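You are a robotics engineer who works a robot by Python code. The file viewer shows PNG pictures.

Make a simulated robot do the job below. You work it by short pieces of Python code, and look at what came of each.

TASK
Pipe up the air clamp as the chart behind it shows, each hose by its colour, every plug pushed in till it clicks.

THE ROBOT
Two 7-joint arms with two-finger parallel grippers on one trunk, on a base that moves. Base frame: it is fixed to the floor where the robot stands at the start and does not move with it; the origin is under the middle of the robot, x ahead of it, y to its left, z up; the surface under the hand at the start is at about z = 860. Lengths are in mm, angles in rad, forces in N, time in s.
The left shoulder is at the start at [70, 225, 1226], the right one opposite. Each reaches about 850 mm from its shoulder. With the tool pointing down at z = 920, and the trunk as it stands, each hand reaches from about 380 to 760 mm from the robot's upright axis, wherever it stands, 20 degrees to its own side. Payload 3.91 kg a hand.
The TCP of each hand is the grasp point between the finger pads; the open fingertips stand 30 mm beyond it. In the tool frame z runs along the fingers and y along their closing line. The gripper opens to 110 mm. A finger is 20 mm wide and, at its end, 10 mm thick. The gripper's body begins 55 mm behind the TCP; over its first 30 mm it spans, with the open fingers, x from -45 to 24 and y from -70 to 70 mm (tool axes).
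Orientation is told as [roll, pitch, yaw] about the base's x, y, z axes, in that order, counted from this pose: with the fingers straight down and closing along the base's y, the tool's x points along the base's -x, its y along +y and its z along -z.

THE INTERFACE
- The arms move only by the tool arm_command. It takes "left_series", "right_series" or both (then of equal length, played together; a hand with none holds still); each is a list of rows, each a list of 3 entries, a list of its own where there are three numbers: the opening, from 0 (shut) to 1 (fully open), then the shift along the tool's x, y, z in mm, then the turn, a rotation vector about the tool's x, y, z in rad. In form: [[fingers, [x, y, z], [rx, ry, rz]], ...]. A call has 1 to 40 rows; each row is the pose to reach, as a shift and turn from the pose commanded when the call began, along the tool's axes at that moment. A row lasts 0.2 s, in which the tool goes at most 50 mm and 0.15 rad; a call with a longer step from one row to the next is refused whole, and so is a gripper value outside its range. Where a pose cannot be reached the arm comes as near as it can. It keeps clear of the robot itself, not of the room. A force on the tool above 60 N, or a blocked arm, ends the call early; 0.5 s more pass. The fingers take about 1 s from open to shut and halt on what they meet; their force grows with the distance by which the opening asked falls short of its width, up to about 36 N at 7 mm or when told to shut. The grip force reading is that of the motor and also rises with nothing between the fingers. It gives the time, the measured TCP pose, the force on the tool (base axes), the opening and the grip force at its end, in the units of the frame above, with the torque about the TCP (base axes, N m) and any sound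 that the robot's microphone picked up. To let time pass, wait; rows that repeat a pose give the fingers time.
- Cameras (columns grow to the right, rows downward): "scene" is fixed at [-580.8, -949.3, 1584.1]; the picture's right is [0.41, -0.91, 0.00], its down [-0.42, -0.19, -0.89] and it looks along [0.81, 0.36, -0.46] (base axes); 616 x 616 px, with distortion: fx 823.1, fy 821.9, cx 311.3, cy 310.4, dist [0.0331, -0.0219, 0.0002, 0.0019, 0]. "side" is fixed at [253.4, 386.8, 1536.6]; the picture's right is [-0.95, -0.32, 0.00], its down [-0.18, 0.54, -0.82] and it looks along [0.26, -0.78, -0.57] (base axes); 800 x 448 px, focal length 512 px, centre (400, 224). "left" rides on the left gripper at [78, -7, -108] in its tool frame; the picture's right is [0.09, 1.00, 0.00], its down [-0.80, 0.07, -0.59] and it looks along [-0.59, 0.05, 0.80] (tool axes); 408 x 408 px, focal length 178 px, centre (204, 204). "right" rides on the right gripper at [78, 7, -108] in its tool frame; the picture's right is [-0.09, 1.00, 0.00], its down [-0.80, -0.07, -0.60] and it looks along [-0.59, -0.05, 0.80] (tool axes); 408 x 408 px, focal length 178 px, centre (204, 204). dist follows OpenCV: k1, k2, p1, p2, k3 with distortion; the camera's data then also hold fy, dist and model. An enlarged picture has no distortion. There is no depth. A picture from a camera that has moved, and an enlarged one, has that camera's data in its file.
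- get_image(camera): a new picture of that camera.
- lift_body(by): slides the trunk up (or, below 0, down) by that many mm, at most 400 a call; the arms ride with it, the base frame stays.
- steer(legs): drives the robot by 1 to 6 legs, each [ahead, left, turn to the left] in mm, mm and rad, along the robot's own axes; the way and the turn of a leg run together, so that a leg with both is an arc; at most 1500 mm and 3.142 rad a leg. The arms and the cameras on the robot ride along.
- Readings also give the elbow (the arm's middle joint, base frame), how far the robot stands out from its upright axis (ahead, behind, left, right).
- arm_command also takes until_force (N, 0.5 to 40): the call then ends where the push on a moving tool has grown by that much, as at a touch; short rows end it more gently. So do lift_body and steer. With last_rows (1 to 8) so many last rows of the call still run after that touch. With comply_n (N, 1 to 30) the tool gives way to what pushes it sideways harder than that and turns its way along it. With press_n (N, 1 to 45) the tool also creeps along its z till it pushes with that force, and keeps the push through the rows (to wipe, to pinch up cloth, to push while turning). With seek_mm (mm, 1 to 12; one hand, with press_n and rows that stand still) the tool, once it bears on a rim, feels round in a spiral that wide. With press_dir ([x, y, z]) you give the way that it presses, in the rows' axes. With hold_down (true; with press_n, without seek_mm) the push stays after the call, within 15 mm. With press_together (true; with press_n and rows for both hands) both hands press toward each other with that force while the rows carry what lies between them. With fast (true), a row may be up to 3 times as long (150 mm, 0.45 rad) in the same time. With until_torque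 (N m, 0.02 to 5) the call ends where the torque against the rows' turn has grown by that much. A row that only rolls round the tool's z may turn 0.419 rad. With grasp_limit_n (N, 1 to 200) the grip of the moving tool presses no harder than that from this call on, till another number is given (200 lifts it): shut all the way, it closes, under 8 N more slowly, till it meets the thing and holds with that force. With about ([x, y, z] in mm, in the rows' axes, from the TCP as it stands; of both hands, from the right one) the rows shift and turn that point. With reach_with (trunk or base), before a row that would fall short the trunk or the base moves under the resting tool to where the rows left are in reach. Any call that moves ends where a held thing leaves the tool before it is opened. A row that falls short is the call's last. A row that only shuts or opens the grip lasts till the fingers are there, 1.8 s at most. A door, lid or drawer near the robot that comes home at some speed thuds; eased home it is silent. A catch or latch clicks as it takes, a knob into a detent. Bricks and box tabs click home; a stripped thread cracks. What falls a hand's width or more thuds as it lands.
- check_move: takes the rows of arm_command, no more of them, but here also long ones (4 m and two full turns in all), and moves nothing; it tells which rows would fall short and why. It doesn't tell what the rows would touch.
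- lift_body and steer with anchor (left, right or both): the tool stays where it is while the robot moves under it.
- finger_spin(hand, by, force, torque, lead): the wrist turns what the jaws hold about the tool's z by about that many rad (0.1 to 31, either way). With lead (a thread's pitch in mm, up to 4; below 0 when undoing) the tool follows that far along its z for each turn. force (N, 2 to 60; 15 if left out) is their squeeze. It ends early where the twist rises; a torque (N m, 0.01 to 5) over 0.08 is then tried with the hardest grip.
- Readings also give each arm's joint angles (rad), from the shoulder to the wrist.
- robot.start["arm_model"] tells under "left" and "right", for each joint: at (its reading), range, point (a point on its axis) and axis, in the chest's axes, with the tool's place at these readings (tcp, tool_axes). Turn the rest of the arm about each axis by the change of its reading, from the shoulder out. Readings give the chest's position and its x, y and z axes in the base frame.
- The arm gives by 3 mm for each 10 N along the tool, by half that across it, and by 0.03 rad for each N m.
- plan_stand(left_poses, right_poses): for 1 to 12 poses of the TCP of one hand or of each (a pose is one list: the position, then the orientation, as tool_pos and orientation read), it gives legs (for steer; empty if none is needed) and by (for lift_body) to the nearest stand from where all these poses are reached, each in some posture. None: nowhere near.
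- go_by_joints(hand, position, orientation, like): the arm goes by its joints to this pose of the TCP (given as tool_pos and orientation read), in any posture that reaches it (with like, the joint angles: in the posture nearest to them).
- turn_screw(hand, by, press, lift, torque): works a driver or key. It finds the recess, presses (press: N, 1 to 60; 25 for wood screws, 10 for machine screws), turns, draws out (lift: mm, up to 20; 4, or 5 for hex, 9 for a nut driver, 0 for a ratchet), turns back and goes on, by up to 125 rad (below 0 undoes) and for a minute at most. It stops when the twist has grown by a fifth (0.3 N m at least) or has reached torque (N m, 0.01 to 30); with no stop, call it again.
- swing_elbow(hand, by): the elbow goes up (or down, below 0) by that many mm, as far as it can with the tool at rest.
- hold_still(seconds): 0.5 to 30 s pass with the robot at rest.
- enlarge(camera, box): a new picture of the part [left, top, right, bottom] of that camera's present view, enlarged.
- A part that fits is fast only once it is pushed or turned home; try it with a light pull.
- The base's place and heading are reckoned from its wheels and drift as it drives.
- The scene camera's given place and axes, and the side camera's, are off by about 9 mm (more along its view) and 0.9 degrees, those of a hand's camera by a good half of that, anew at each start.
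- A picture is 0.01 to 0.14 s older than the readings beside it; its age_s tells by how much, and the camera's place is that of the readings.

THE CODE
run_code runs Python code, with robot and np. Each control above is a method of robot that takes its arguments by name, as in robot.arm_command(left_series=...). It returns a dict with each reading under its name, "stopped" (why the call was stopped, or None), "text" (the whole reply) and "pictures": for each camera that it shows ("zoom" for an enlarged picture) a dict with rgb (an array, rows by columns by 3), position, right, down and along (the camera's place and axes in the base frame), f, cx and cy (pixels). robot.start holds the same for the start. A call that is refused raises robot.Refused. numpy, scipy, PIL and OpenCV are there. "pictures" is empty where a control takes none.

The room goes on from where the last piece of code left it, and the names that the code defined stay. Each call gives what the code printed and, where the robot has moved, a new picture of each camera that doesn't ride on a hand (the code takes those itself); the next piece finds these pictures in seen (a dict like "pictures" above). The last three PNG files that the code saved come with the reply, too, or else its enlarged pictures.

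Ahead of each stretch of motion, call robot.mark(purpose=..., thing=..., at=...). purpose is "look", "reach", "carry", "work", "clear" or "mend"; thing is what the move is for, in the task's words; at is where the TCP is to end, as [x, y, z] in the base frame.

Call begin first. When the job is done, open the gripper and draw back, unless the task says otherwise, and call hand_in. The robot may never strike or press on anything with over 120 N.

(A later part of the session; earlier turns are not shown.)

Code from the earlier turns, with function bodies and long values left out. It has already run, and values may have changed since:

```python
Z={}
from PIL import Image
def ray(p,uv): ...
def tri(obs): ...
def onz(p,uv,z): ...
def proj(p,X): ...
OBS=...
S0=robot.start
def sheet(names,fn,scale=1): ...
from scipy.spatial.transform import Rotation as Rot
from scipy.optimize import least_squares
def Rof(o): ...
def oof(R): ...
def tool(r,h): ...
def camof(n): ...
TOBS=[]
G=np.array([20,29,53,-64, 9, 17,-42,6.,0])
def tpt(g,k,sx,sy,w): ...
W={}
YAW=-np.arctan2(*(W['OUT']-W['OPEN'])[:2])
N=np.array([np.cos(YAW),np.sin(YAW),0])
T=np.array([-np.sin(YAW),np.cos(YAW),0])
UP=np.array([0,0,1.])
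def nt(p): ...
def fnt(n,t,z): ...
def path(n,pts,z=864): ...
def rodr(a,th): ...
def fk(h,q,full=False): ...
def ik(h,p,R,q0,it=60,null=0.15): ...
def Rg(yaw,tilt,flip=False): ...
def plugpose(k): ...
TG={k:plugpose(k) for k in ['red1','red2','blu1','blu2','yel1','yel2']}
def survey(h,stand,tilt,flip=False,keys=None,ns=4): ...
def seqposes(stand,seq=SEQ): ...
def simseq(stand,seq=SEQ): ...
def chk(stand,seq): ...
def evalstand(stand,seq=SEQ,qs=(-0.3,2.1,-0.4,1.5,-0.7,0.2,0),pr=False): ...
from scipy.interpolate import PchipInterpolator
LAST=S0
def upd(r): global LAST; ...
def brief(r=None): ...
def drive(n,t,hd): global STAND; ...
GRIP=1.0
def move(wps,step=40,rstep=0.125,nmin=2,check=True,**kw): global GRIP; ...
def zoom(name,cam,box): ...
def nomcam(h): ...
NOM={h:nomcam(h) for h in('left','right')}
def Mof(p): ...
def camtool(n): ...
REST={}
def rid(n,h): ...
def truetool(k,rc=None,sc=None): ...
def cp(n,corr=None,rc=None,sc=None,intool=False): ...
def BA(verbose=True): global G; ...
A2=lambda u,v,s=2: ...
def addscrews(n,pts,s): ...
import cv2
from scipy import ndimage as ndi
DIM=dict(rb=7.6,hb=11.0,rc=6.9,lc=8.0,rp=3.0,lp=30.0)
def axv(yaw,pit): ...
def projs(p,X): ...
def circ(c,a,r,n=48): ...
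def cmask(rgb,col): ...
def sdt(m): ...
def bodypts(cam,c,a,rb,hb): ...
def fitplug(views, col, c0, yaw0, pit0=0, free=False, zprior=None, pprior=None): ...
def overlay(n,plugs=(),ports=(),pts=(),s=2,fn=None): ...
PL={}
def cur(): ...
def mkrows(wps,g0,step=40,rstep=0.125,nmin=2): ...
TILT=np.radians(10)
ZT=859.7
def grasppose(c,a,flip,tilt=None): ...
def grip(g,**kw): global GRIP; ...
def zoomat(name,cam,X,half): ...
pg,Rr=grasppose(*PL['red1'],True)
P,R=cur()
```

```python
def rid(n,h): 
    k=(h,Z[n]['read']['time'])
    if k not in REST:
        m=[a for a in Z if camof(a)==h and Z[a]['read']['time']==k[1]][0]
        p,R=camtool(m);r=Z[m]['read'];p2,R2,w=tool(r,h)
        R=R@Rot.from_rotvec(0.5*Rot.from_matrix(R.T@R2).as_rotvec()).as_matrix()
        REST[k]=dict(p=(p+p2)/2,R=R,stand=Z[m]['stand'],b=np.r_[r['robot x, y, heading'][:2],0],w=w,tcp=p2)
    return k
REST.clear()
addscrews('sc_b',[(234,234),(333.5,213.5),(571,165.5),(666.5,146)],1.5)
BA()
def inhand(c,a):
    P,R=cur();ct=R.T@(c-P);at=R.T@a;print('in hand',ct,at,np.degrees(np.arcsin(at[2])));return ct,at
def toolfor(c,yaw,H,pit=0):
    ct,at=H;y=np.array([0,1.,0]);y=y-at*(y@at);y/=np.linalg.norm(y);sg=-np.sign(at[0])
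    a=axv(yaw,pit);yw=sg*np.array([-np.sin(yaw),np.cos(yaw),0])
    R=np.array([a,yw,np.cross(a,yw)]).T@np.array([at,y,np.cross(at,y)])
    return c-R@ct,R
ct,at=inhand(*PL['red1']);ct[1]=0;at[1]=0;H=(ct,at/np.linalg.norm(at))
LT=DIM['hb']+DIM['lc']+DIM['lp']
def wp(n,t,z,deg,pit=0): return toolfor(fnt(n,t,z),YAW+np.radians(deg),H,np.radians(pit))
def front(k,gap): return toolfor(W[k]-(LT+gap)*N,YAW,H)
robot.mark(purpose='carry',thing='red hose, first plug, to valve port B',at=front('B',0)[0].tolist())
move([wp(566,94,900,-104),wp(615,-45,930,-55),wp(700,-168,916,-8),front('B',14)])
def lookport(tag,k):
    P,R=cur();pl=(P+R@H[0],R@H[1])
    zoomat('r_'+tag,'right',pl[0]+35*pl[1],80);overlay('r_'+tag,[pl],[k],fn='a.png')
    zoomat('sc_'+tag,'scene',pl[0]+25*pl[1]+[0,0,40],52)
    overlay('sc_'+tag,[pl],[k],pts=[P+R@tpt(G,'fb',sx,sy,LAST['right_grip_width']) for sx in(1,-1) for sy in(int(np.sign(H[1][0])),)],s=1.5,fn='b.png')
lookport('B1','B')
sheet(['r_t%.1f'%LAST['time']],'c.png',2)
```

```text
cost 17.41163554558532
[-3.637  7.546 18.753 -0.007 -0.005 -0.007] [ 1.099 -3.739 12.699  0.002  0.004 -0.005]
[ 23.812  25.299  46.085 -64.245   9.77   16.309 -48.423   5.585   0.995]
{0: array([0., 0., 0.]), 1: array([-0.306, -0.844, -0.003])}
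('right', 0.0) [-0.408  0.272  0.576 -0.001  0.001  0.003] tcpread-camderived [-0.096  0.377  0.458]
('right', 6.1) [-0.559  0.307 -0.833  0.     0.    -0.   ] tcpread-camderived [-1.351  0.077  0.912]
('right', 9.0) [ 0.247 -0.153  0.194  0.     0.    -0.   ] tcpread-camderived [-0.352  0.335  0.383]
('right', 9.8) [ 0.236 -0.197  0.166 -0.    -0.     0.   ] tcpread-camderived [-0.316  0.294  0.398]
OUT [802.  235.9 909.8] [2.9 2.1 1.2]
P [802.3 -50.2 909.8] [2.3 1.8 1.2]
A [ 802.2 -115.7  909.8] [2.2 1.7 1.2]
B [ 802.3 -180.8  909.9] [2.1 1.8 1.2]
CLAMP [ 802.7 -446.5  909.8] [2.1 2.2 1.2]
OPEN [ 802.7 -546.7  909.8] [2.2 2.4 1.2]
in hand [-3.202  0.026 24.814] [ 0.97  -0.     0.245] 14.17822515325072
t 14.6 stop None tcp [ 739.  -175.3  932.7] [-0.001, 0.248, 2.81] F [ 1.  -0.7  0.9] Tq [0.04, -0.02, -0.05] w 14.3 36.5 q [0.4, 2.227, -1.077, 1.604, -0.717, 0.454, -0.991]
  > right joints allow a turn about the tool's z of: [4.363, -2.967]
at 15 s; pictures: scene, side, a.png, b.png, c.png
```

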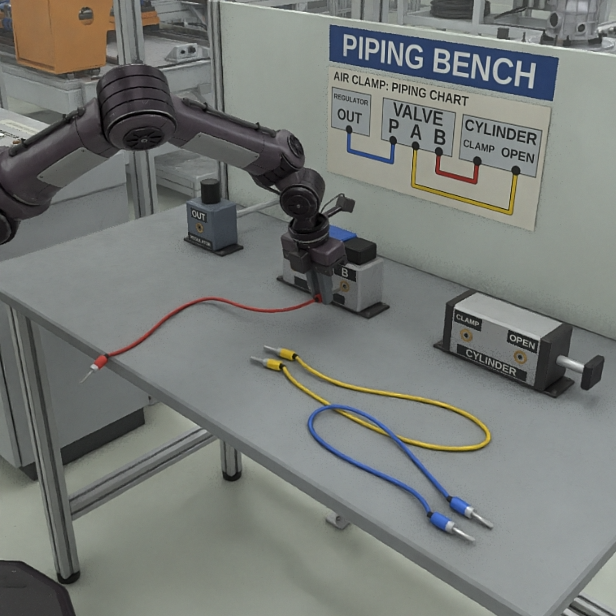

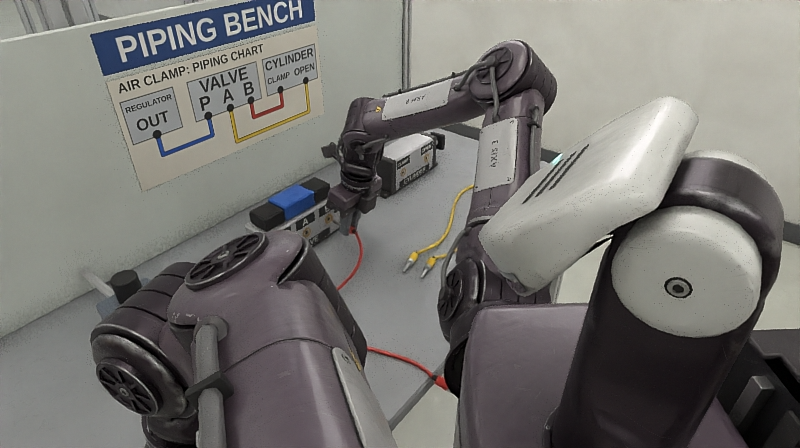

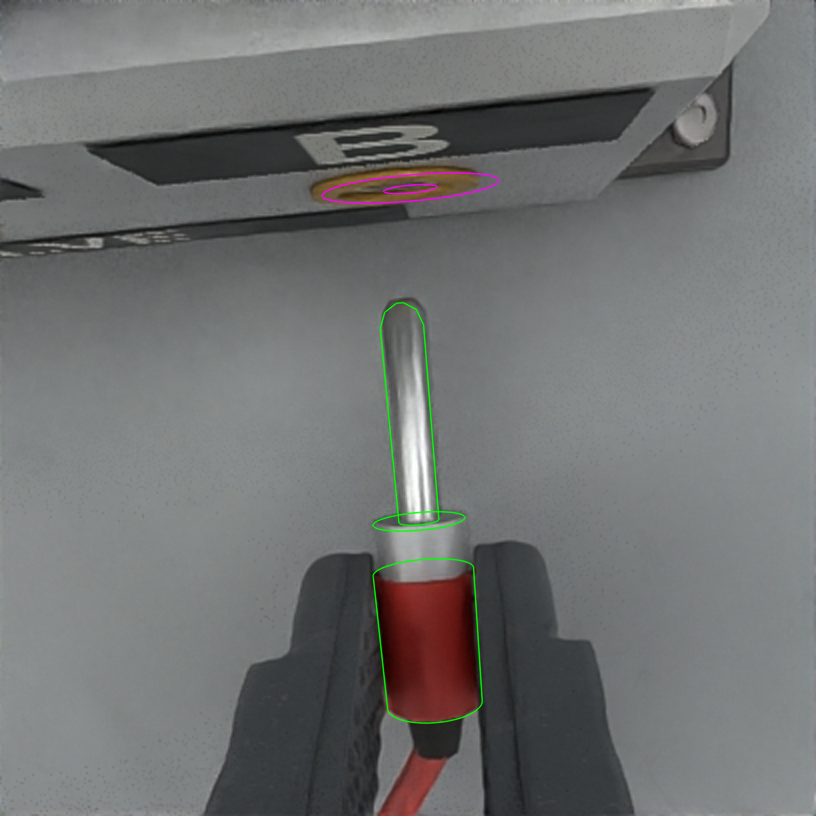

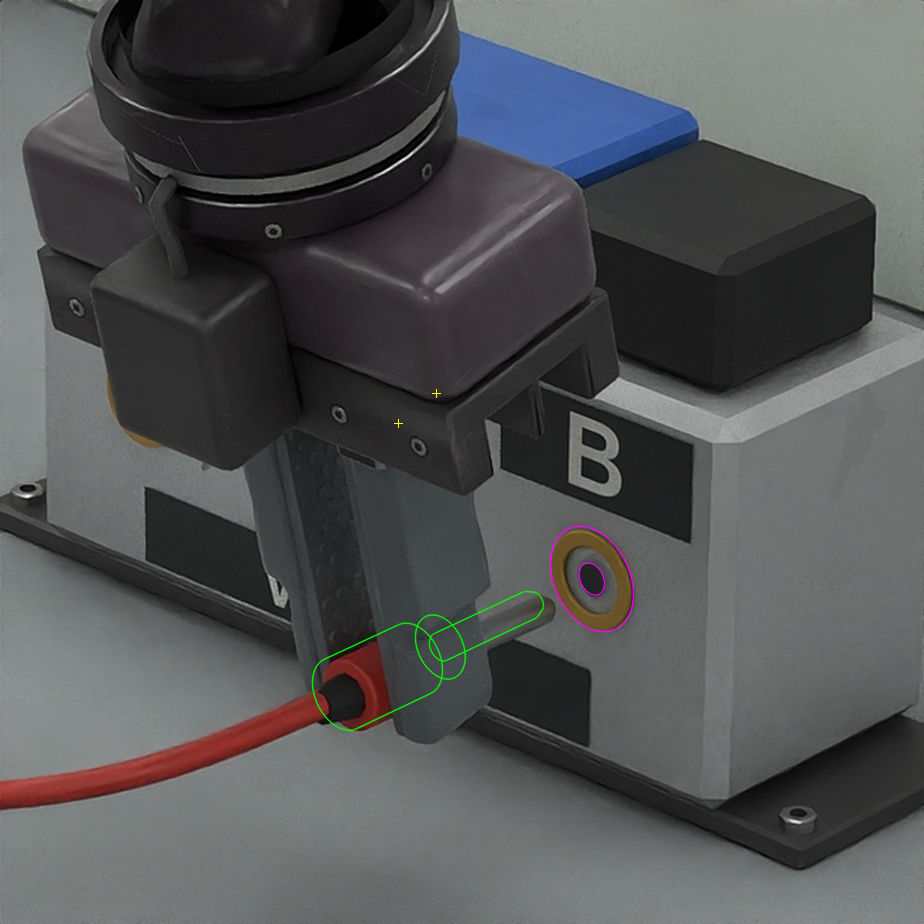

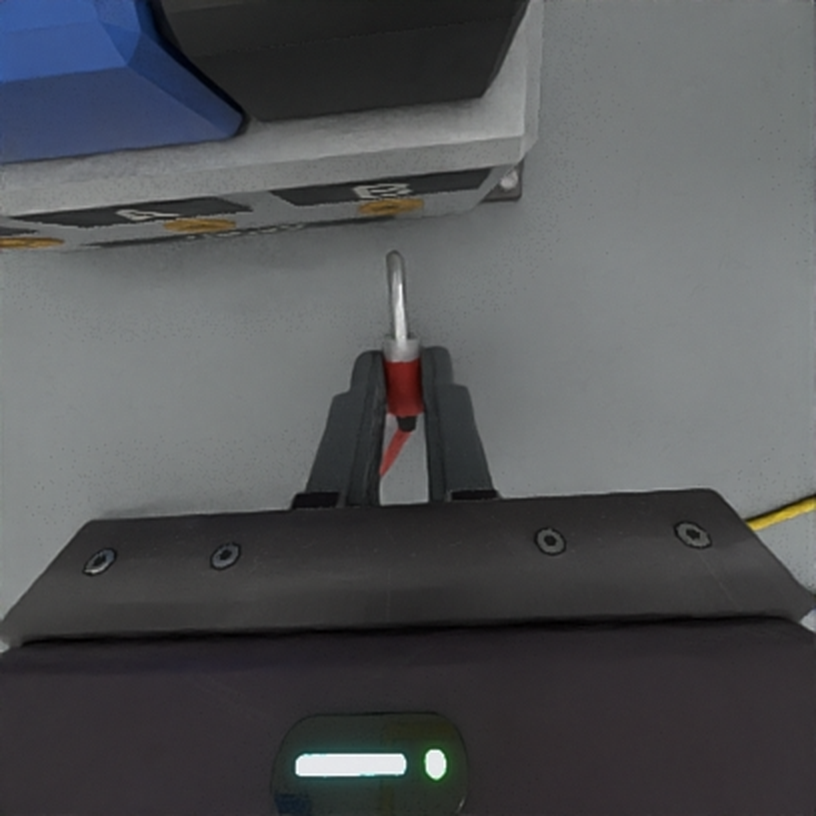

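```python
def tpt(g,k,sx,sy,w):
    if k=='s1': return np.array([sx*g[0],sy*g[1],g[3]])
    if k=='s2': return np.array([sx*g[0],sy*g[2],g[3]])
    if k=='tip': return np.array([sx*g[4],sy*(w/2+g[8]),30])
    if k=='fb': return np.array([sx*g[7],sy*(w/2+g[5]),g[6]])
def addscrews(n,pts,s,sx=1):
    for (k,sy),uv in zip([('s2',1),('s1',1),('s1',-1),('s2',-1)],pts):
        if uv is not None: TOBS.append((n,None,'right',k,sx,sy,A2(*uv,s),1.0))
addscrews('sc_B1',[(419,445.5),(339,414),None,(76.5,307)],1.5,-1)
OBS['B'].append(('r_B1',A2(397.5,186)));OBS['v_s2'].append(('r_B1',A2(696,114)))
OBS['A'].append(('r_t14.6',A2(200,225.5)))
BA()
P,R=cur()
c,a=fitplug([('r_B1',A2(403,320)),('sc_B1',A2(542,611,1.5))],'red',P+R@H[0],YAW,zprior=(P+R@H[0])[2])
inhand(c,a);print('tip-port',nt(c+LT*a-W['B']),nt(P+R@(H[0]+LT*H[1])-W['B']))
overlay('sc_B1',[(P+R@H[0],R@H[1])],['B'],s=1.5,fn='a.png')
zoom('sc_e','scene',[60,315,163,418]);sheet(['sc_e'],'b.png')
zoom('l_e','left',[0,0,408,408]);sheet(['l_e'],'c.png',2)
print(Z['l_e']['read']['time'])
```

```text
cost 20.27424632158659
[-4.175  7.497 21.107 -0.007 -0.004 -0.008] [ 1.083 -3.657 13.497  0.002  0.004 -0.005]
[ 23.32   25.257  45.995 -63.717   9.682  16.38  -48.042   5.568   0.792]
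{0: array([0., 0., 0.]), 1: array([-0.163, -1.009, -0.005])}
('right', 6.1) [-0.517  0.584 -0.607  0.    -0.    -0.   ] tcpread-camderived [-1.351  0.077  0.912]
('right', 9.0) [0.272 0.047 0.5   0.    0.    0.   ] tcpread-camderived [-0.352  0.335  0.383]
('right', 9.8) [ 0.252 -0.009  0.478 -0.001 -0.001  0.   ] tcpread-camderived [-0.316  0.294  0.398]
('right', 14.6) [-0.057 -0.653 -0.539  0.002  0.001  0.   ] tcpread-camderived [ 0.599 -0.165 -0.758]
OUT [801.7 235.3 909.7] [2.4 2.1 1. ]
P [802.1 -50.3 909.6] [1.9 1.8 1. ]
A [ 802.  -115.7  909.7] [1.8 1.7 0.9]
B [ 802.  -180.9  909.7] [1.8 1.7 0.9]
CLAMP [ 802.5 -445.8  909.7] [2. 2. 1.]
OPEN [ 802.5 -545.9  909.7] [2.1 2.1 1. ]
plug [ 740.2 -179.5  908.1] yaw -1.1 pitch -0.2 [] cost 80.5
in hand [-2.894 -0.454 24.851] [0.969 0.018 0.246] 14.265166136623705
tip-port [-13.1   0.5  -1.8] [-13.4   0.9  -1.7]
14.6
at 15 s; pictures: a.png, b.png, c.png
```

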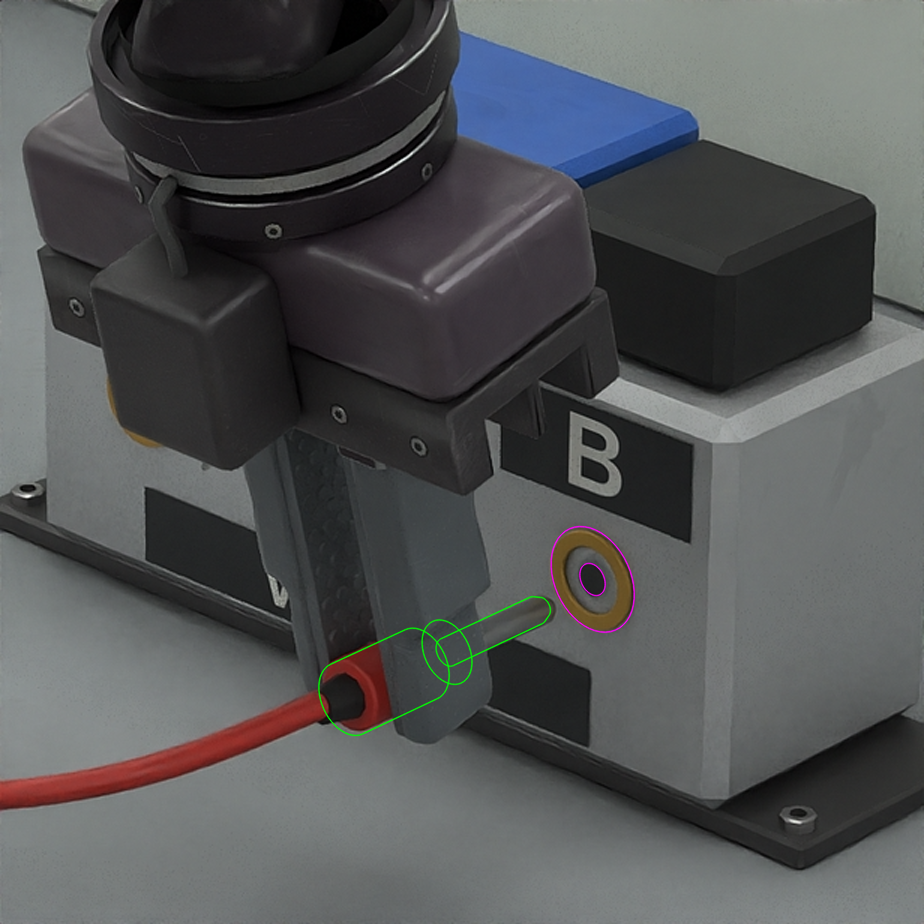

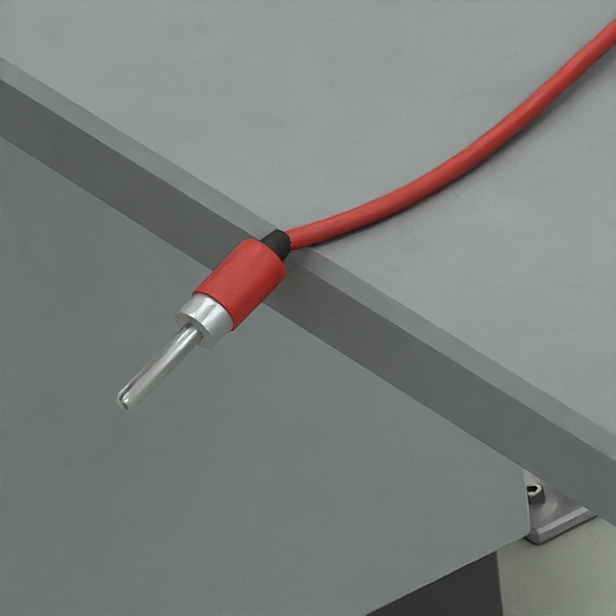

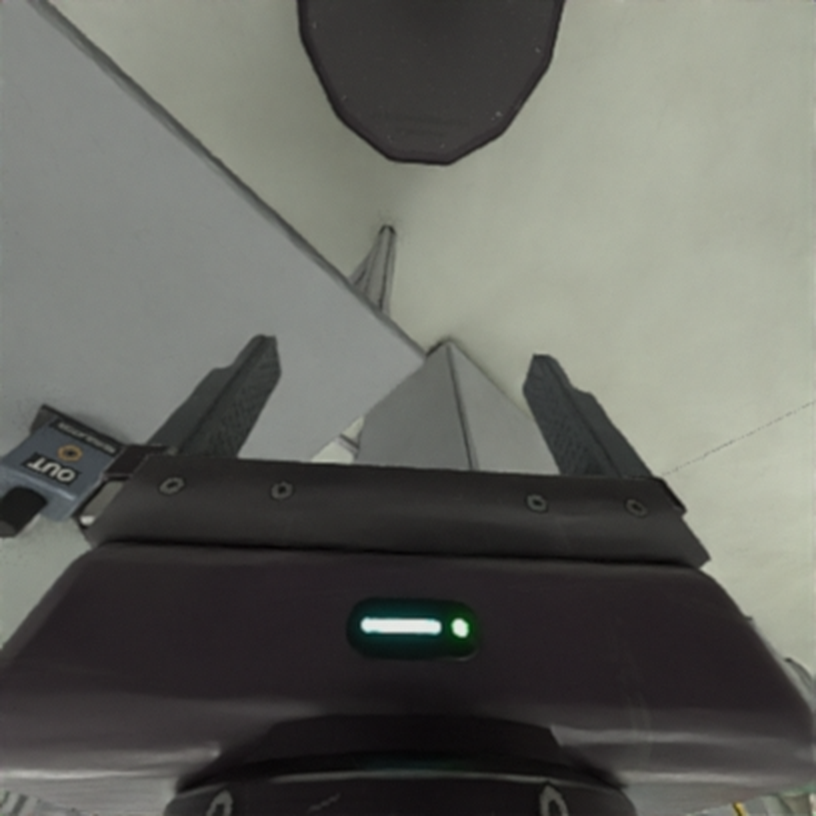

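```python
H=(np.array([-2.9,0.1,24.85]),H[1])
def depth(k):
    P,R=cur();d=nt(P+R@(H[0]+LT*H[1])-W[k]);print('tip-port',d);return d
robot.mark(purpose='work',thing='push red plug into valve port B',at=front('B',-30)[0].tolist())
move([front('B',6),front('B',0),front('B',-32)],step=5,until_force=10)
depth('B');lookport('B2','B')
```

```text
t 17.0 stop stopped in row 10 (right hand): the force on the tool changed by as much as was asked; the commanded pose now lies on the row's line, as far along as the tool got tcp [ 771.  -174.3  933.1] [-0.004, 0.243, 2.812] F [-1.   1.1 -2.1] Tq [0.0, 0.08, 0.04] w 14.3 35.8 q [0.293, 2.149, -0.967, 1.456, -0.754, 0.503, -1.021]
  > right joints allow a turn about the tool's z of: [4.363, -3.316]
  > stopped in row 10 (right hand): the force on the tool changed by as much as was asked; the commanded pose now lies on the row's line, as far along as the tool got
tip-port [19.2  2.2 -1.6]
at 17 s; pictures: scene, side, a.png, b.png
```

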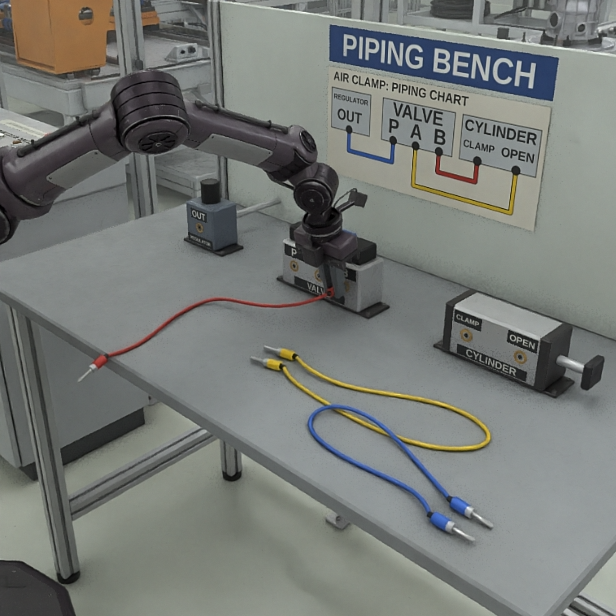

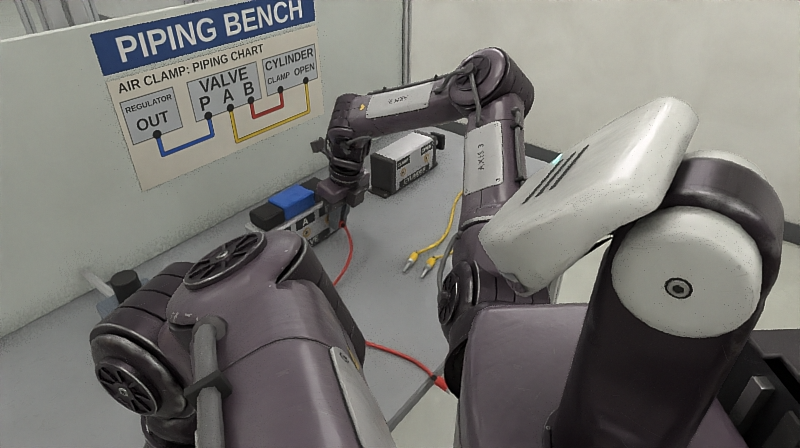

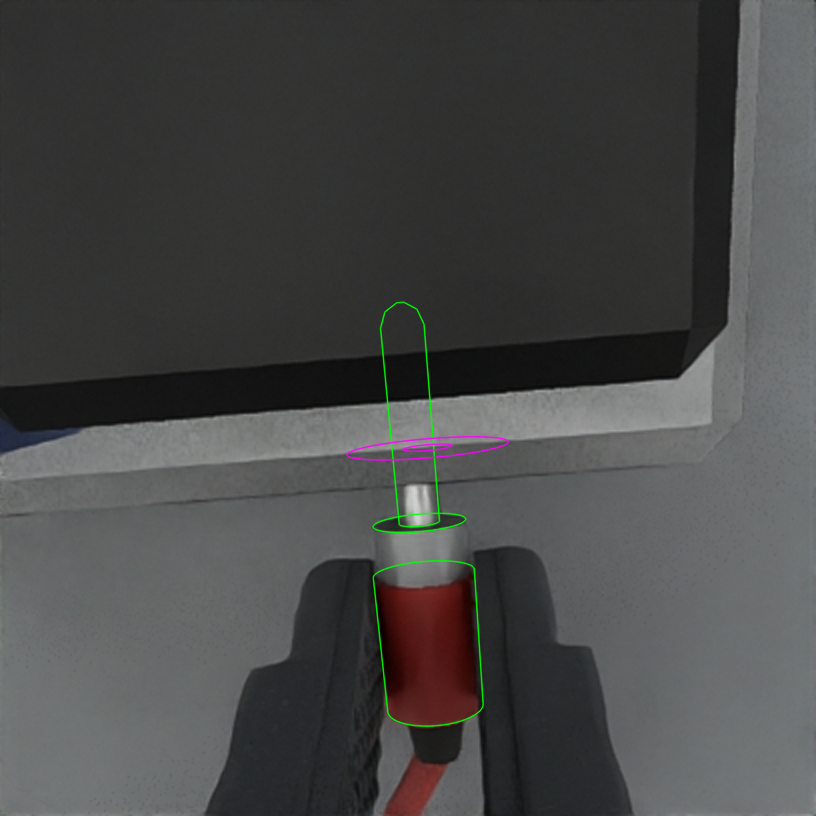

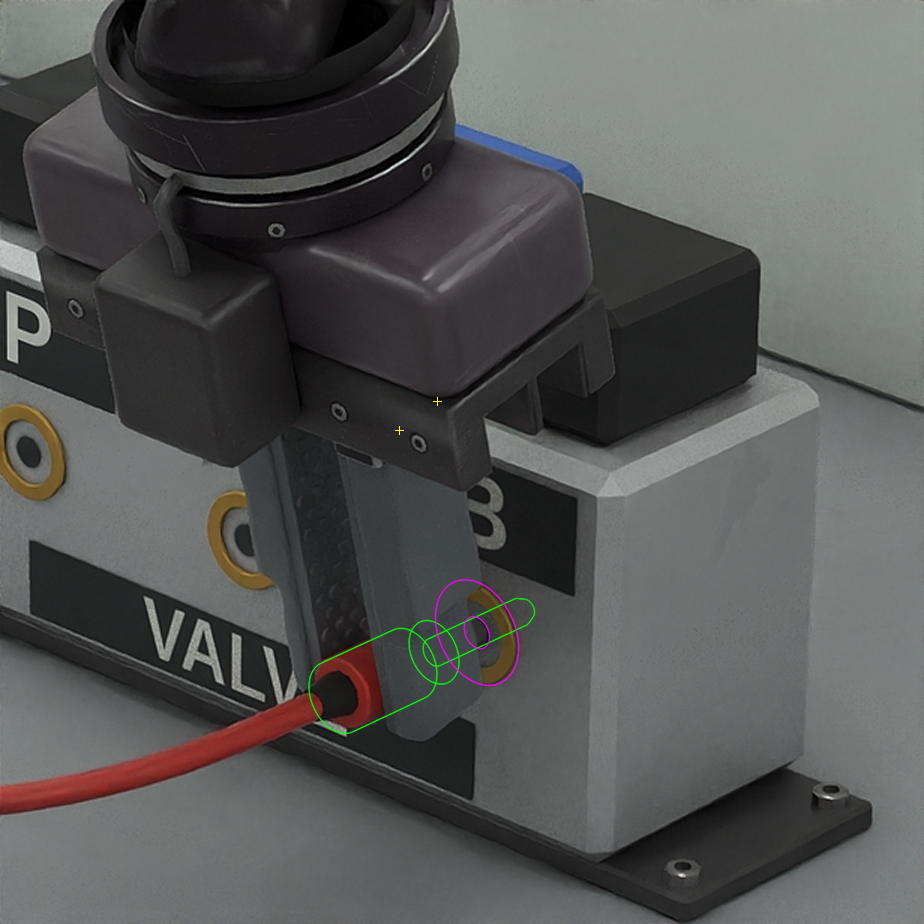

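```python
def along(mm,per=2.0,**kw):
    P,R=cur();d=R.T@N;n=max(2,int(np.ceil(abs(mm)/per)))
    r=upd(robot.arm_command(right_series=[[GRIP,(d*mm*(i+1)/n).tolist(),[0,0,0]] for i in range(n)],**kw));brief(r);return r
along(16,2,until_force=28)
depth('B');lookport('B3','B')
```

```text
t 19.1 stop None tcp [ 780.9 -177.1  934.6] [-0.004, 0.23, 2.815] F [-18.6   4.   -0.9] Tq [0.18, 0.22, 0.07] w 14.3 36.4 q [0.223, 2.112, -0.906, 1.384, -0.777, 0.532, -1.042]
  > right joints allow a turn about the tool's z of: [4.363, -3.316]
tip-port [28.4  0.8 -1.3]
at 19 s; pictures: scene, side, a.png, b.png
```

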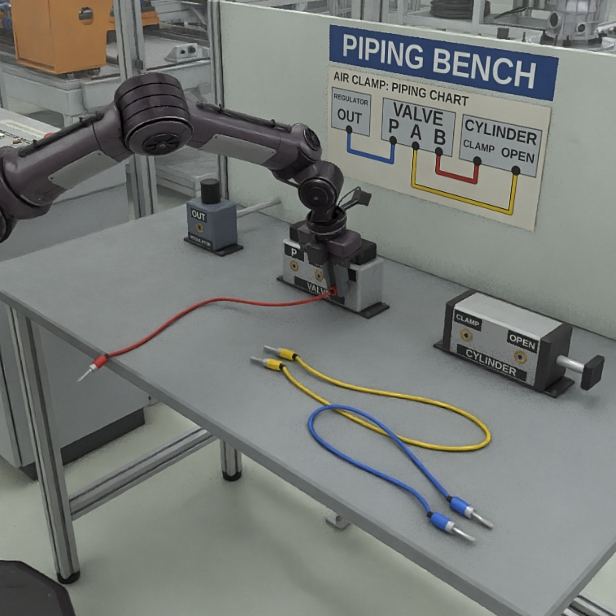

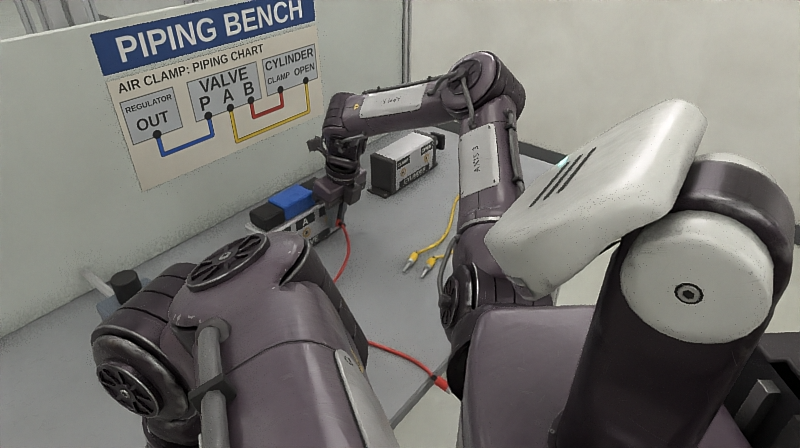

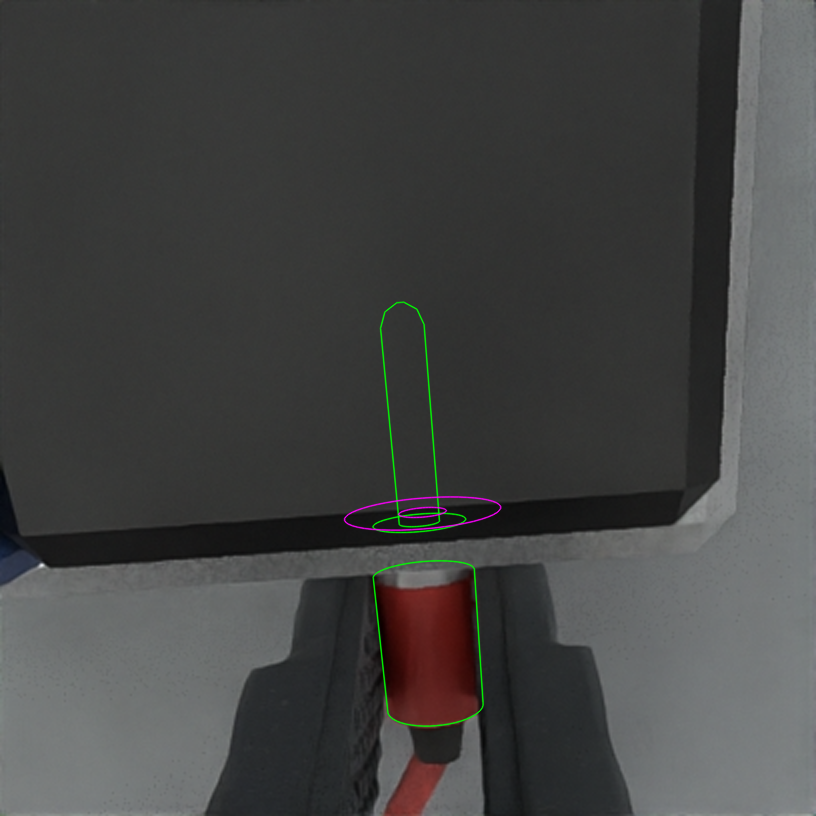

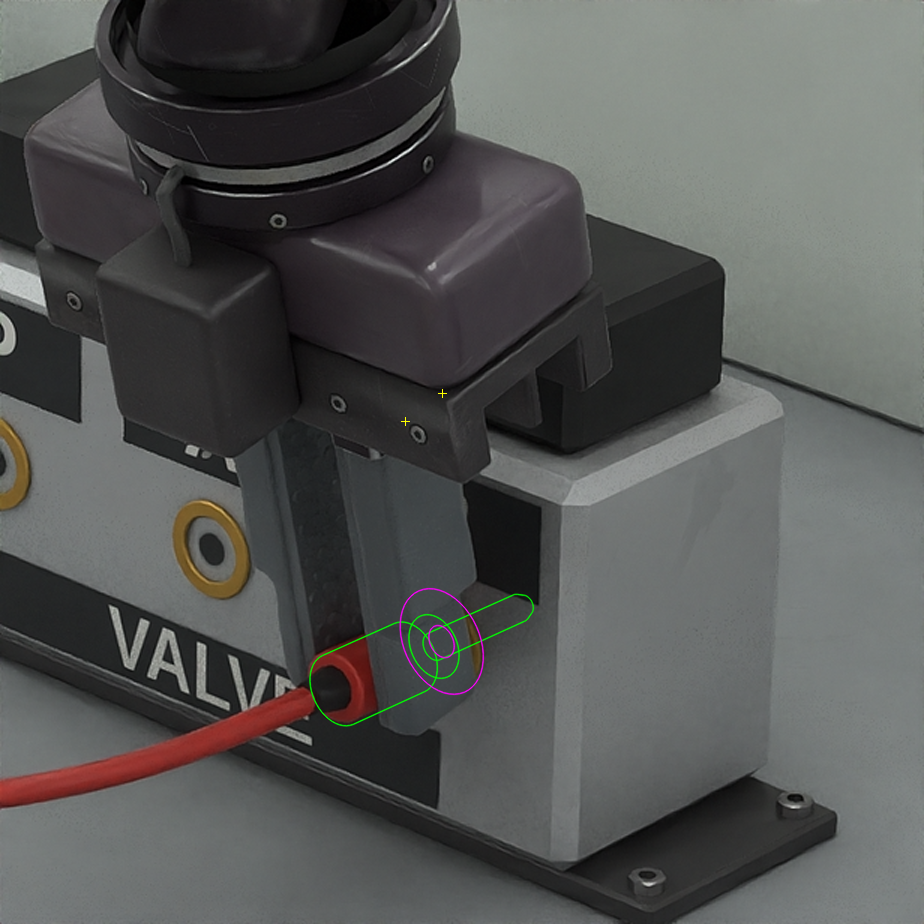

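```python
print(LAST['text'])
if 'click' not in LAST['text']:
    along(7,1.5,until_force=14)
    depth('B');print(LAST['text'])
```

```text
time: 19.1
left_tool_pos: [429.3, 245.6, 1135.1]
left_orientation: [0.002, 0.002, 0.383]
left_contact_force: [-0.4, 0.6, -0.1]
left_ft_torque: [0.0, 0.01, 0.01]
left_grip_width: 110.3
left_gripper_force: 0.0
left_joint angles: [2.871, 0.192, -1.963, 1.979, -0.794, 1.11, -2.717]
left_elbow: [183.2, 456.9, 1432.4]
right_tool_pos: [679.0, -424.4, 934.6]
right_orientation: [-0.004, 0.23, 2.815]
right_contact_force: [-16.2, 9.9, -0.9]
right_ft_torque: [0.18, 0.22, 0.07]
right_grip_width: 14.3
right_gripper_force: 36.4
right_joint angles: [0.223, 2.112, -0.906, 1.384, -0.777, 0.532, -1.042]
right_elbow: [366.7, -280.6, 1287.9]
right joints allow a turn about the tool's z of: [4.363, -3.316]
trunk travel left (down, up): [-641.0, 299.0]
robot x, y, heading: [135.1, 153.8, 0.38]
stands out: [355.0, 265.0, 333.0, 800.0]
chest position: [135.8, 153.8, 1144.9]
chest axes: [[0.9277, 0.3733, -0.0002], [-0.3733, 0.9277, 0.0002], [0.0003, -0.0001, 1.0]]
t 20.5 stop None tcp [ 782.9 -175.9  934.8] [-0.005, 0.225, 2.814] F [-24.6   4.2  -1.9] Tq [0.24, 0.33, 0.11] w 14.3 36.1 q [0.19, 2.098, -0.876, 1.353, -0.787, 0.546, -1.049]
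  > right joints allow a turn about the tool's z of: [4.363, -3.316]
  > heard: snap
tip-port [30.7  1.1 -1.1]
time: 20.5
left_tool_pos: [426.1, 245.5, 1137.0]
left_orientation: [0.0, 0.001, 0.383]
left_contact_force: [-0.1, 0.4, -0.4]
left_ft_torque: [0.03, 0.01, 0.02]
left_grip_width: 110.3
left_gripper_force: 0.0
left_joint angles: [2.871, 0.192, -1.963, 1.979, -0.794, 1.11, -2.717]
left_elbow: [183.2, 456.9, 1432.4]
right_tool_pos: [681.3, -424.0, 934.8]
right_orientation: [-0.005, 0.225, 2.814]
right_contact_force: [-21.8, 12.1, -1.9]
right_ft_torque: [0.24, 0.33, 0.11]
right_grip_width: 14.3
right_gripper_force: 36.1
right_joint angles: [0.19, 2.098, -0.876, 1.353, -0.787, 0.546, -1.049]
right_elbow: [369.8, -281.7, 1283.6]
right joints allow a turn about the tool's z of: [4.363, -3.316]
trunk travel left (down, up): [-641.0, 299.0]
robot x, y, heading: [134.9, 153.9, 0.38]
stands out: [354.0, 265.0, 334.0, 803.0]
chest position: [134.1, 155.8, 1145.7]
chest axes: [[0.9279, 0.3728, 0.0005], [-0.3728, 0.9279, -0.0007], [-0.0007, 0.0004, 1.0]]
heard: snap
at 20 s; pictures: scene, side, 100_zoom.png
```

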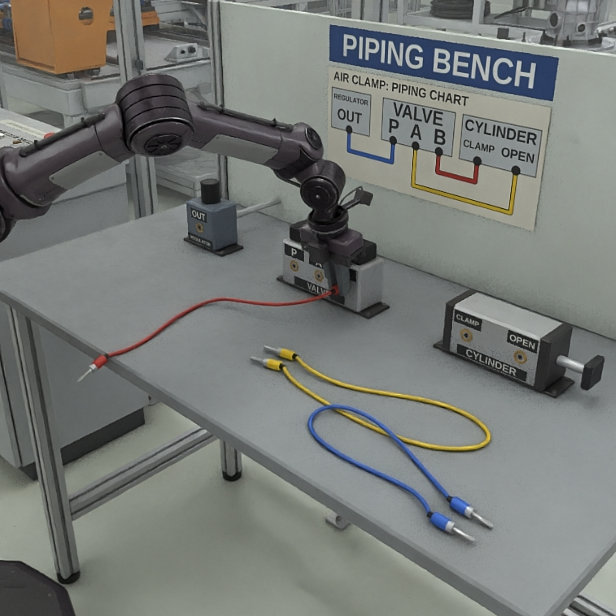

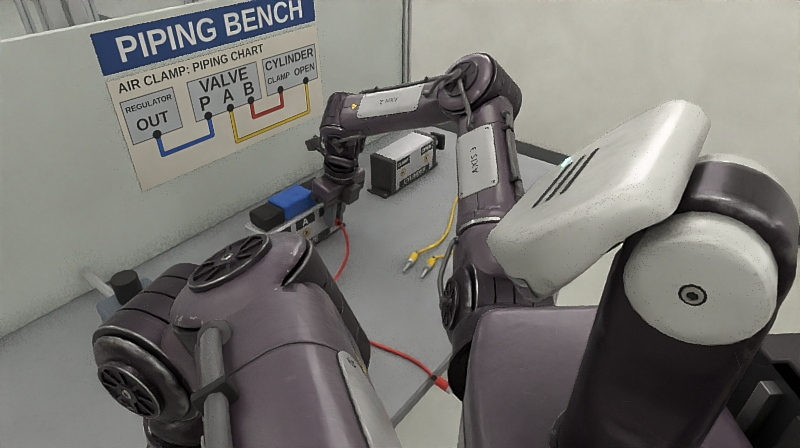

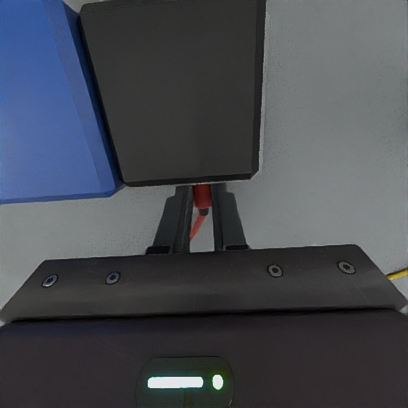

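```python
along(-15,4);depth('B')
zoom('sc_e','scene',[55,315,158,418]);zoom('sd_e','side',[400,345,500,420]);zoom('l_e','left',[0,0,100,100])
sheet(['sc_e'],'a.png');sheet(['sd_e'],'b.png');zoom('sc_e2','scene',[60,190,360,490]);sheet(['sc_e2'],'c.png')
```

```text
t 21.5 stop None tcp [ 781.7 -176.   932.8] [0.001, 0.251, 2.814] F [ 4.2  0.3 -3.9] Tq [0.08, 0.08, -0.01] w 14.3 36.4 q [0.264, 2.131, -0.935, 1.422, -0.756, 0.504, -1.028]
  > right joints allow a turn about the tool's z of: [4.363, -3.316]
tip-port [30.6  0.8 -1.2]
at 21 s; pictures: scene, side, a.png, b.png, c.png
```

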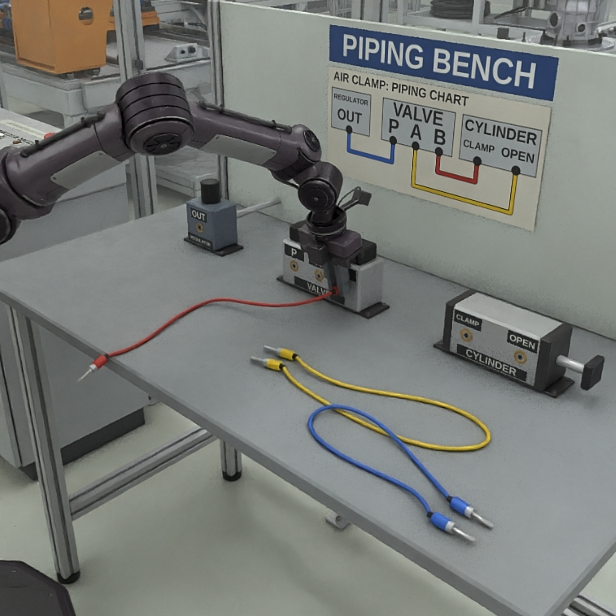

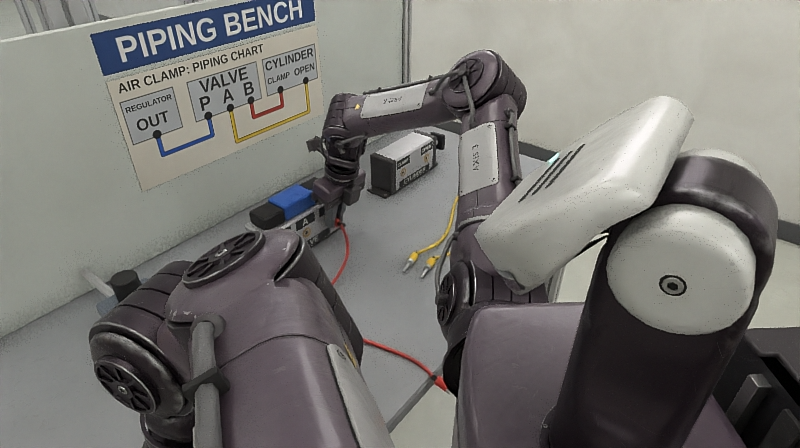

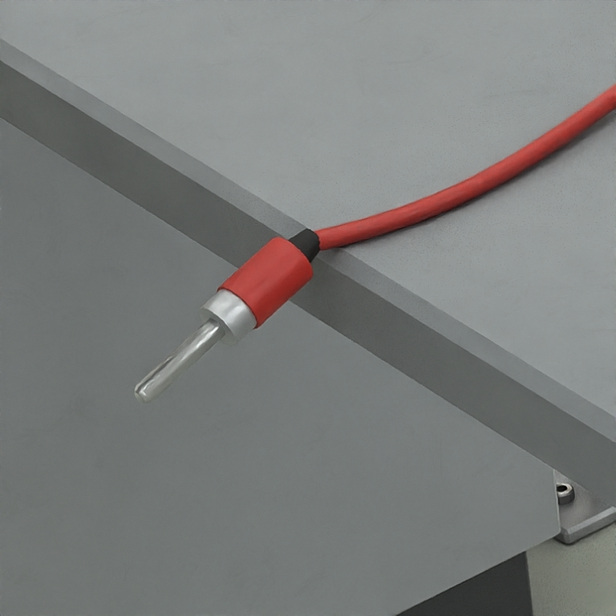

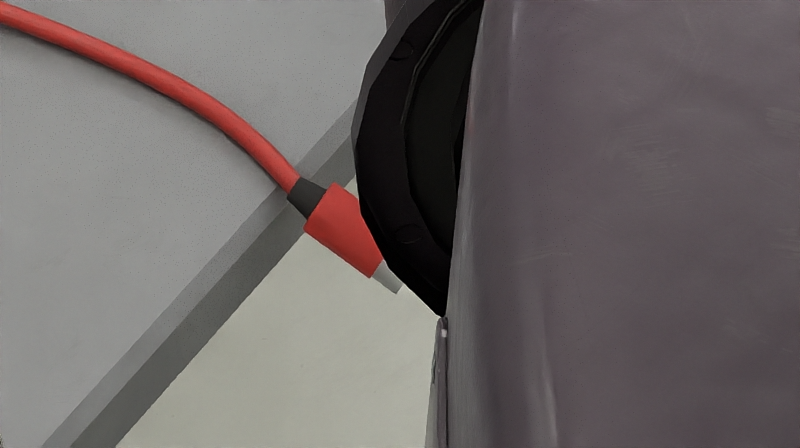

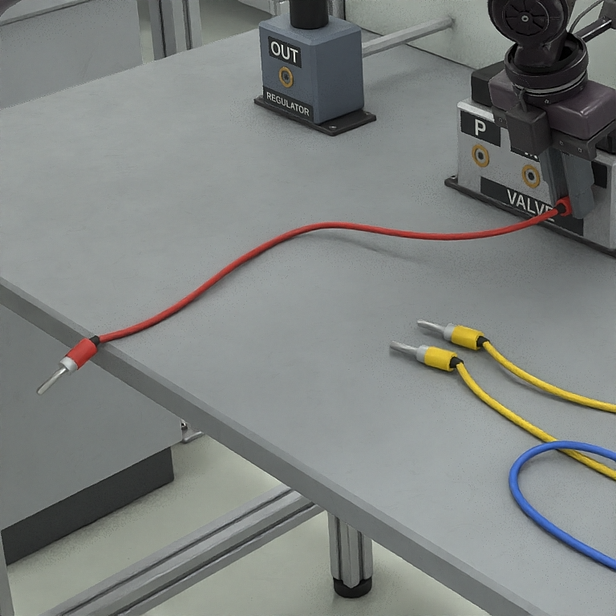

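```python
c0,e=tri([(cp('sc_e'),(266,283)),(cp('sd_e'),(350,233))]);print(nt(c0),e)
PL['red2']=fitplug([('sc_e',(144,391)),('sd_e',None)],'red',c0,YAW-np.radians(165),-0.4)
overlay('sc_e',[PL['red2']],s=1.3,fn='a.png');overlay('sd_e',[PL['red2']],s=1,fn='b.png')
print('edge',nt(onz(cp('sd_e'),(42,445),ZT)),nt(onz(cp('sd_e'),(352,103),ZT)))
def evalposes(stand,poses,qs=(-0.3,2.1,-0.4,1.5,-0.7,0.2,0)):
    b=fnt(stand[0],stand[1],stand[3]+1226);Rb=rodr([0,0,1],stand[2]);out=[];Q=[]
    for p,R in poses:
        best=None
        for j7 in (1.5,-1):
            q,e,m=ik('right',Rb.T@(p-b),Rb.T@R,list(qs[:6])+[j7],it=30);v=m if e<2 else -e/300
            if best is None or v>best[0]: best=(v,q)
        out.append(best[0]);Q.append(best[1])
    return np.array(out),np.array(Q)
c,a=PL['red2'];Rp=Rg(np.arctan2(a[1],a[0]),np.radians(3),True);pp=c-22*Rp[:,2]
Rc=Rg(YAW,np.radians(25),True);pc=W['CLAMP']-10*N-22*Rc[:,2]
pb=grasppose(*PL['blu1'],True)
res=[]
for hd in [0.0,0.38]:
  for n in [-80,0,75]:
    for t in [-60,20,100,190]:
      for z in [-80,80]:
        o,Q=evalposes((n,t,hd,z),[(pp,Rp),(pp+[0,0,60],Rp),(pc,Rc),pb]);print(hd,n,t,z,o.round(2),Q[0].round(1))
```

```text
[382.5  -9.1 856.1] [0.4, 0.4]
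plug [382.2  -9.6 856.7] yaw -174.0 pitch -17.5 [] cost 29.8
edge [405.   94.9 859.7] [405.2 -43.3 859.7]
0.0 -80 -60 -80 [-0.23 -0.1  -0.61  0.47] [-1.2  2.6  1.1  1.8 -1.2  0.3  3. ]
0.0 -80 -60 80 [-0.85 -0.58 -1.31 -0.47] [-1.2  2.6  0.8  1.7 -0.9  0.1  3. ]
0.0 -80 20 -80 [-0.02 -0.02 -1.4   0.18] [-1.   2.5  0.9  2.  -1.1  0.3  3. ]
0.0 -80 20 80 [-0.49 -0.15 -0.91 -1.23] [-1.2  2.6  0.6  1.8 -0.7  0.1  3. ]
0.0 -80 100 -80 [ 0.13  0.14 -0.84 -0.55] [-0.8  2.3  0.6  2.1 -1.1  0.3  2.9]
0.0 -80 100 80 [-0.16  0.04 -1.98 -1.9 ] [-1.2  2.5  0.4  1.9 -0.6  0.1  2.9]
0.0 -80 190 -80 [ 0.38  0.32 -1.11 -0.8 ] [-0.5  2.1  0.3  2.1 -1.1  0.3  2.6]
0.0 -80 190 80 [ 0.    0.23 -2.14 -2.19] [-1.1  2.2  0.3  1.9 -0.7  0.1  2.6]
0.0 0 -60 -80 [-0.46 -0.38  0.15  0.47] [-1.2  2.6  1.2  2.  -1.3  0.2  3. ]
0.0 0 -60 80 [-0.93 -0.7  -0.74  0.42] [-1.2  2.6  0.9  1.9 -1.  -0.1  3. ]
0.0 0 20 -80 [-0.22 -0.24  0.05  0.47] [-1.1  2.4  1.1  2.2 -1.2  0.2  3. ]
0.0 0 20 80 [-0.58 -0.37 -0.55  0.27] [-1.2  2.6  0.7  2.  -0.8 -0.1  3. ]
0.0 0 100 -80 [-0.05 -0.07 -1.06  0.28] [-0.8  2.2  0.7  2.4 -1.1  0.2  3. ]
0.0 0 100 80 [-0.15  0.   -0.86 -0.06] [-1.2  2.5  0.4  2.1 -0.6 -0.1  3. ]
0.0 0 190 -80 [ 0.11  0.07 -0.87 -0.7 ] [-0.3  2.   0.1  2.4 -1.2  0.2  2.7]
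0.0 0 190 80 [ 0.06  0.26 -1.79 -0.74] [-1.1  2.1  0.3  2.1 -0.7 -0.2  2.7]
0.0 75 -60 -80 [-0.74 -0.65  0.47  0.41] [-1.2  2.6  1.3  2.2 -1.3  0.2  3. ]
0.0 75 -60 80 [-1.15 -0.95 -0.02  0.74] [-1.2  2.6  1.   2.1 -1.1 -0.2  3. ]
0.0 75 20 -80 [-0.54 -0.52  0.5   0.51] [-1.2  2.4  1.2  2.4 -1.2  0.1  3. ]
0.0 75 20 80 [-0.87 -0.68 -0.27  0.83] [-1.2  2.6  0.8  2.2 -0.9 -0.2  3. ]
0.0 75 100 -80 [-0.31 -0.37  0.36  0.58] [-0.9  2.1  0.8  2.5 -1.2  0.1  3. ]
0.0 75 100 80 [-0.4  -0.22 -0.22  0.32] [-1.2  2.5  0.5  2.3 -0.7 -0.3  3. ]
0.0 75 190 -80 [-0.35 -0.46 -0.79 -0.37] [ 0.1  1.9 -0.3  2.5 -1.2  0.1  2.8]
0.0 75 190 80 [ 0.23  0.07 -1.41 -0.51] [-0.1  1.4 -0.5  2.3 -1.2 -0.5  2.5]
0.38 -80 -60 -80 [0.03 0.03 0.18 0.55] [-0.6  2.4  0.3  2.2 -0.8  0.3 -3. ]
0.38 -80 -60 80 [ 0.    0.03 -1.27  0.83] [-1.2  2.6  0.3  1.9 -0.5  0.1 -3. ]
0.38 -80 20 -80 [-0.03 -0.04 -0.33  0.6 ] [-0.4  2.   0.2  2.3 -1.2  0.2  3. ]
0.38 -80 20 80 [ 0.02  0.02 -1.83 -0.08] [-1.1  2.1  0.3  2.  -0.7 -0.1  3. ]
0.38 -80 100 -80 [ 0.18  0.14 -0.64 -0.9 ] [ 0.3  2.  -0.5  2.3 -1.1  0.2  2.8]
0.38 -80 100 80 [ 0.42  0.3  -0.98 -0.52] [-0.2  1.6 -0.4  2.  -1.  -0.2  2.6]
0.38 -80 190 -80 [ 0.2   0.18 -0.87 -1.12] [ 0.6  2.2 -1.   2.3 -1.   0.2  2.5]
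0.38 -80 190 80 [ 0.46  0.34 -0.73 -1.  ] [ 0.1  1.8 -1.1  2.1 -0.7 -0.1  2.4]
0.38 0 -60 -80 [0.11 0.08 0.62 0.33] [-0.7  2.4  0.5  2.4 -0.9  0.2 -2.7]
0.38 0 -60 80 [-0.13  0.09  0.74  0.77] [-1.2  2.6  0.4  2.1 -0.5 -0.1 -2.8]
0.38 0 20 -80 [-0.1  -0.19  0.69  0.52] [-0.3  2.2  0.   2.5 -0.9  0.2 -3. ]
0.38 0 20 80 [-0.01 -0.01  0.35  0.45] [-1.1  2.4  0.1  2.2 -0.4 -0.2 -3. ]
0.38 0 100 -80 [-0.24 -0.33  0.08 -0.68] [ 0.5  2.1 -0.7  2.5 -1.1  0.1  2.9]
0.38 0 100 80 [ 0.24  0.09 -0.18 -1.39] [-0.1  1.6 -0.7  2.3 -0.9 -0.4  2.7]
0.38 0 190 -80 [-0.14 -0.22 -0.34 -1.18] [ 0.8  2.4 -1.2  2.5 -1.1  0.1  2.5]
0.38 0 190 80 [ 0.25  0.11 -0.49 -2.15] [ 0.2  1.9 -1.3  2.3 -0.5 -0.2  2.4]
0.38 75 -60 -80 [-0.13 -0.24  0.42  0.23] [-0.8  2.4  0.7  2.5 -0.9  0.2 -2.5]
0.38 75 -60 80 [-0.41  0.01  0.72  0.64] [-1.2  2.6  0.5  2.3 -0.6 -0.3 -2.6]
0.38 75 20 -80 [-0.63 -0.73  0.46  0.38] [-0.7  1.9  0.6  2.5 -1.3  0.1  3. ]
0.38 75 20 80 [-0.07 -0.08  0.79  0.57] [ 0.1  1.2 -0.8  2.3 -1.4 -0.7  3. ]
0.38 75 100 -80 [-0.88 -0.96  0.58  0.14] [ 1.   2.2 -1.1  2.5 -1.2  0.1  3. ]
0.38 75 100 80 [ 0.09 -0.24  0.62 -1.33] [-0.   1.6 -0.9  2.4 -0.8 -0.6  2.8]
0.38 75 190 -80 [-0.57 -0.64 -0.04 -1.14] [ 1.2  2.6 -1.5  2.5 -1.2  0.1  2.4]
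0.38 75 190 80 [ 0.1  -0.18 -0.4  -1.72] [ 0.2  1.9 -1.5  2.4 -0.3 -0.4  2.4]
at 21 s; pictures: a.png, b.png
```

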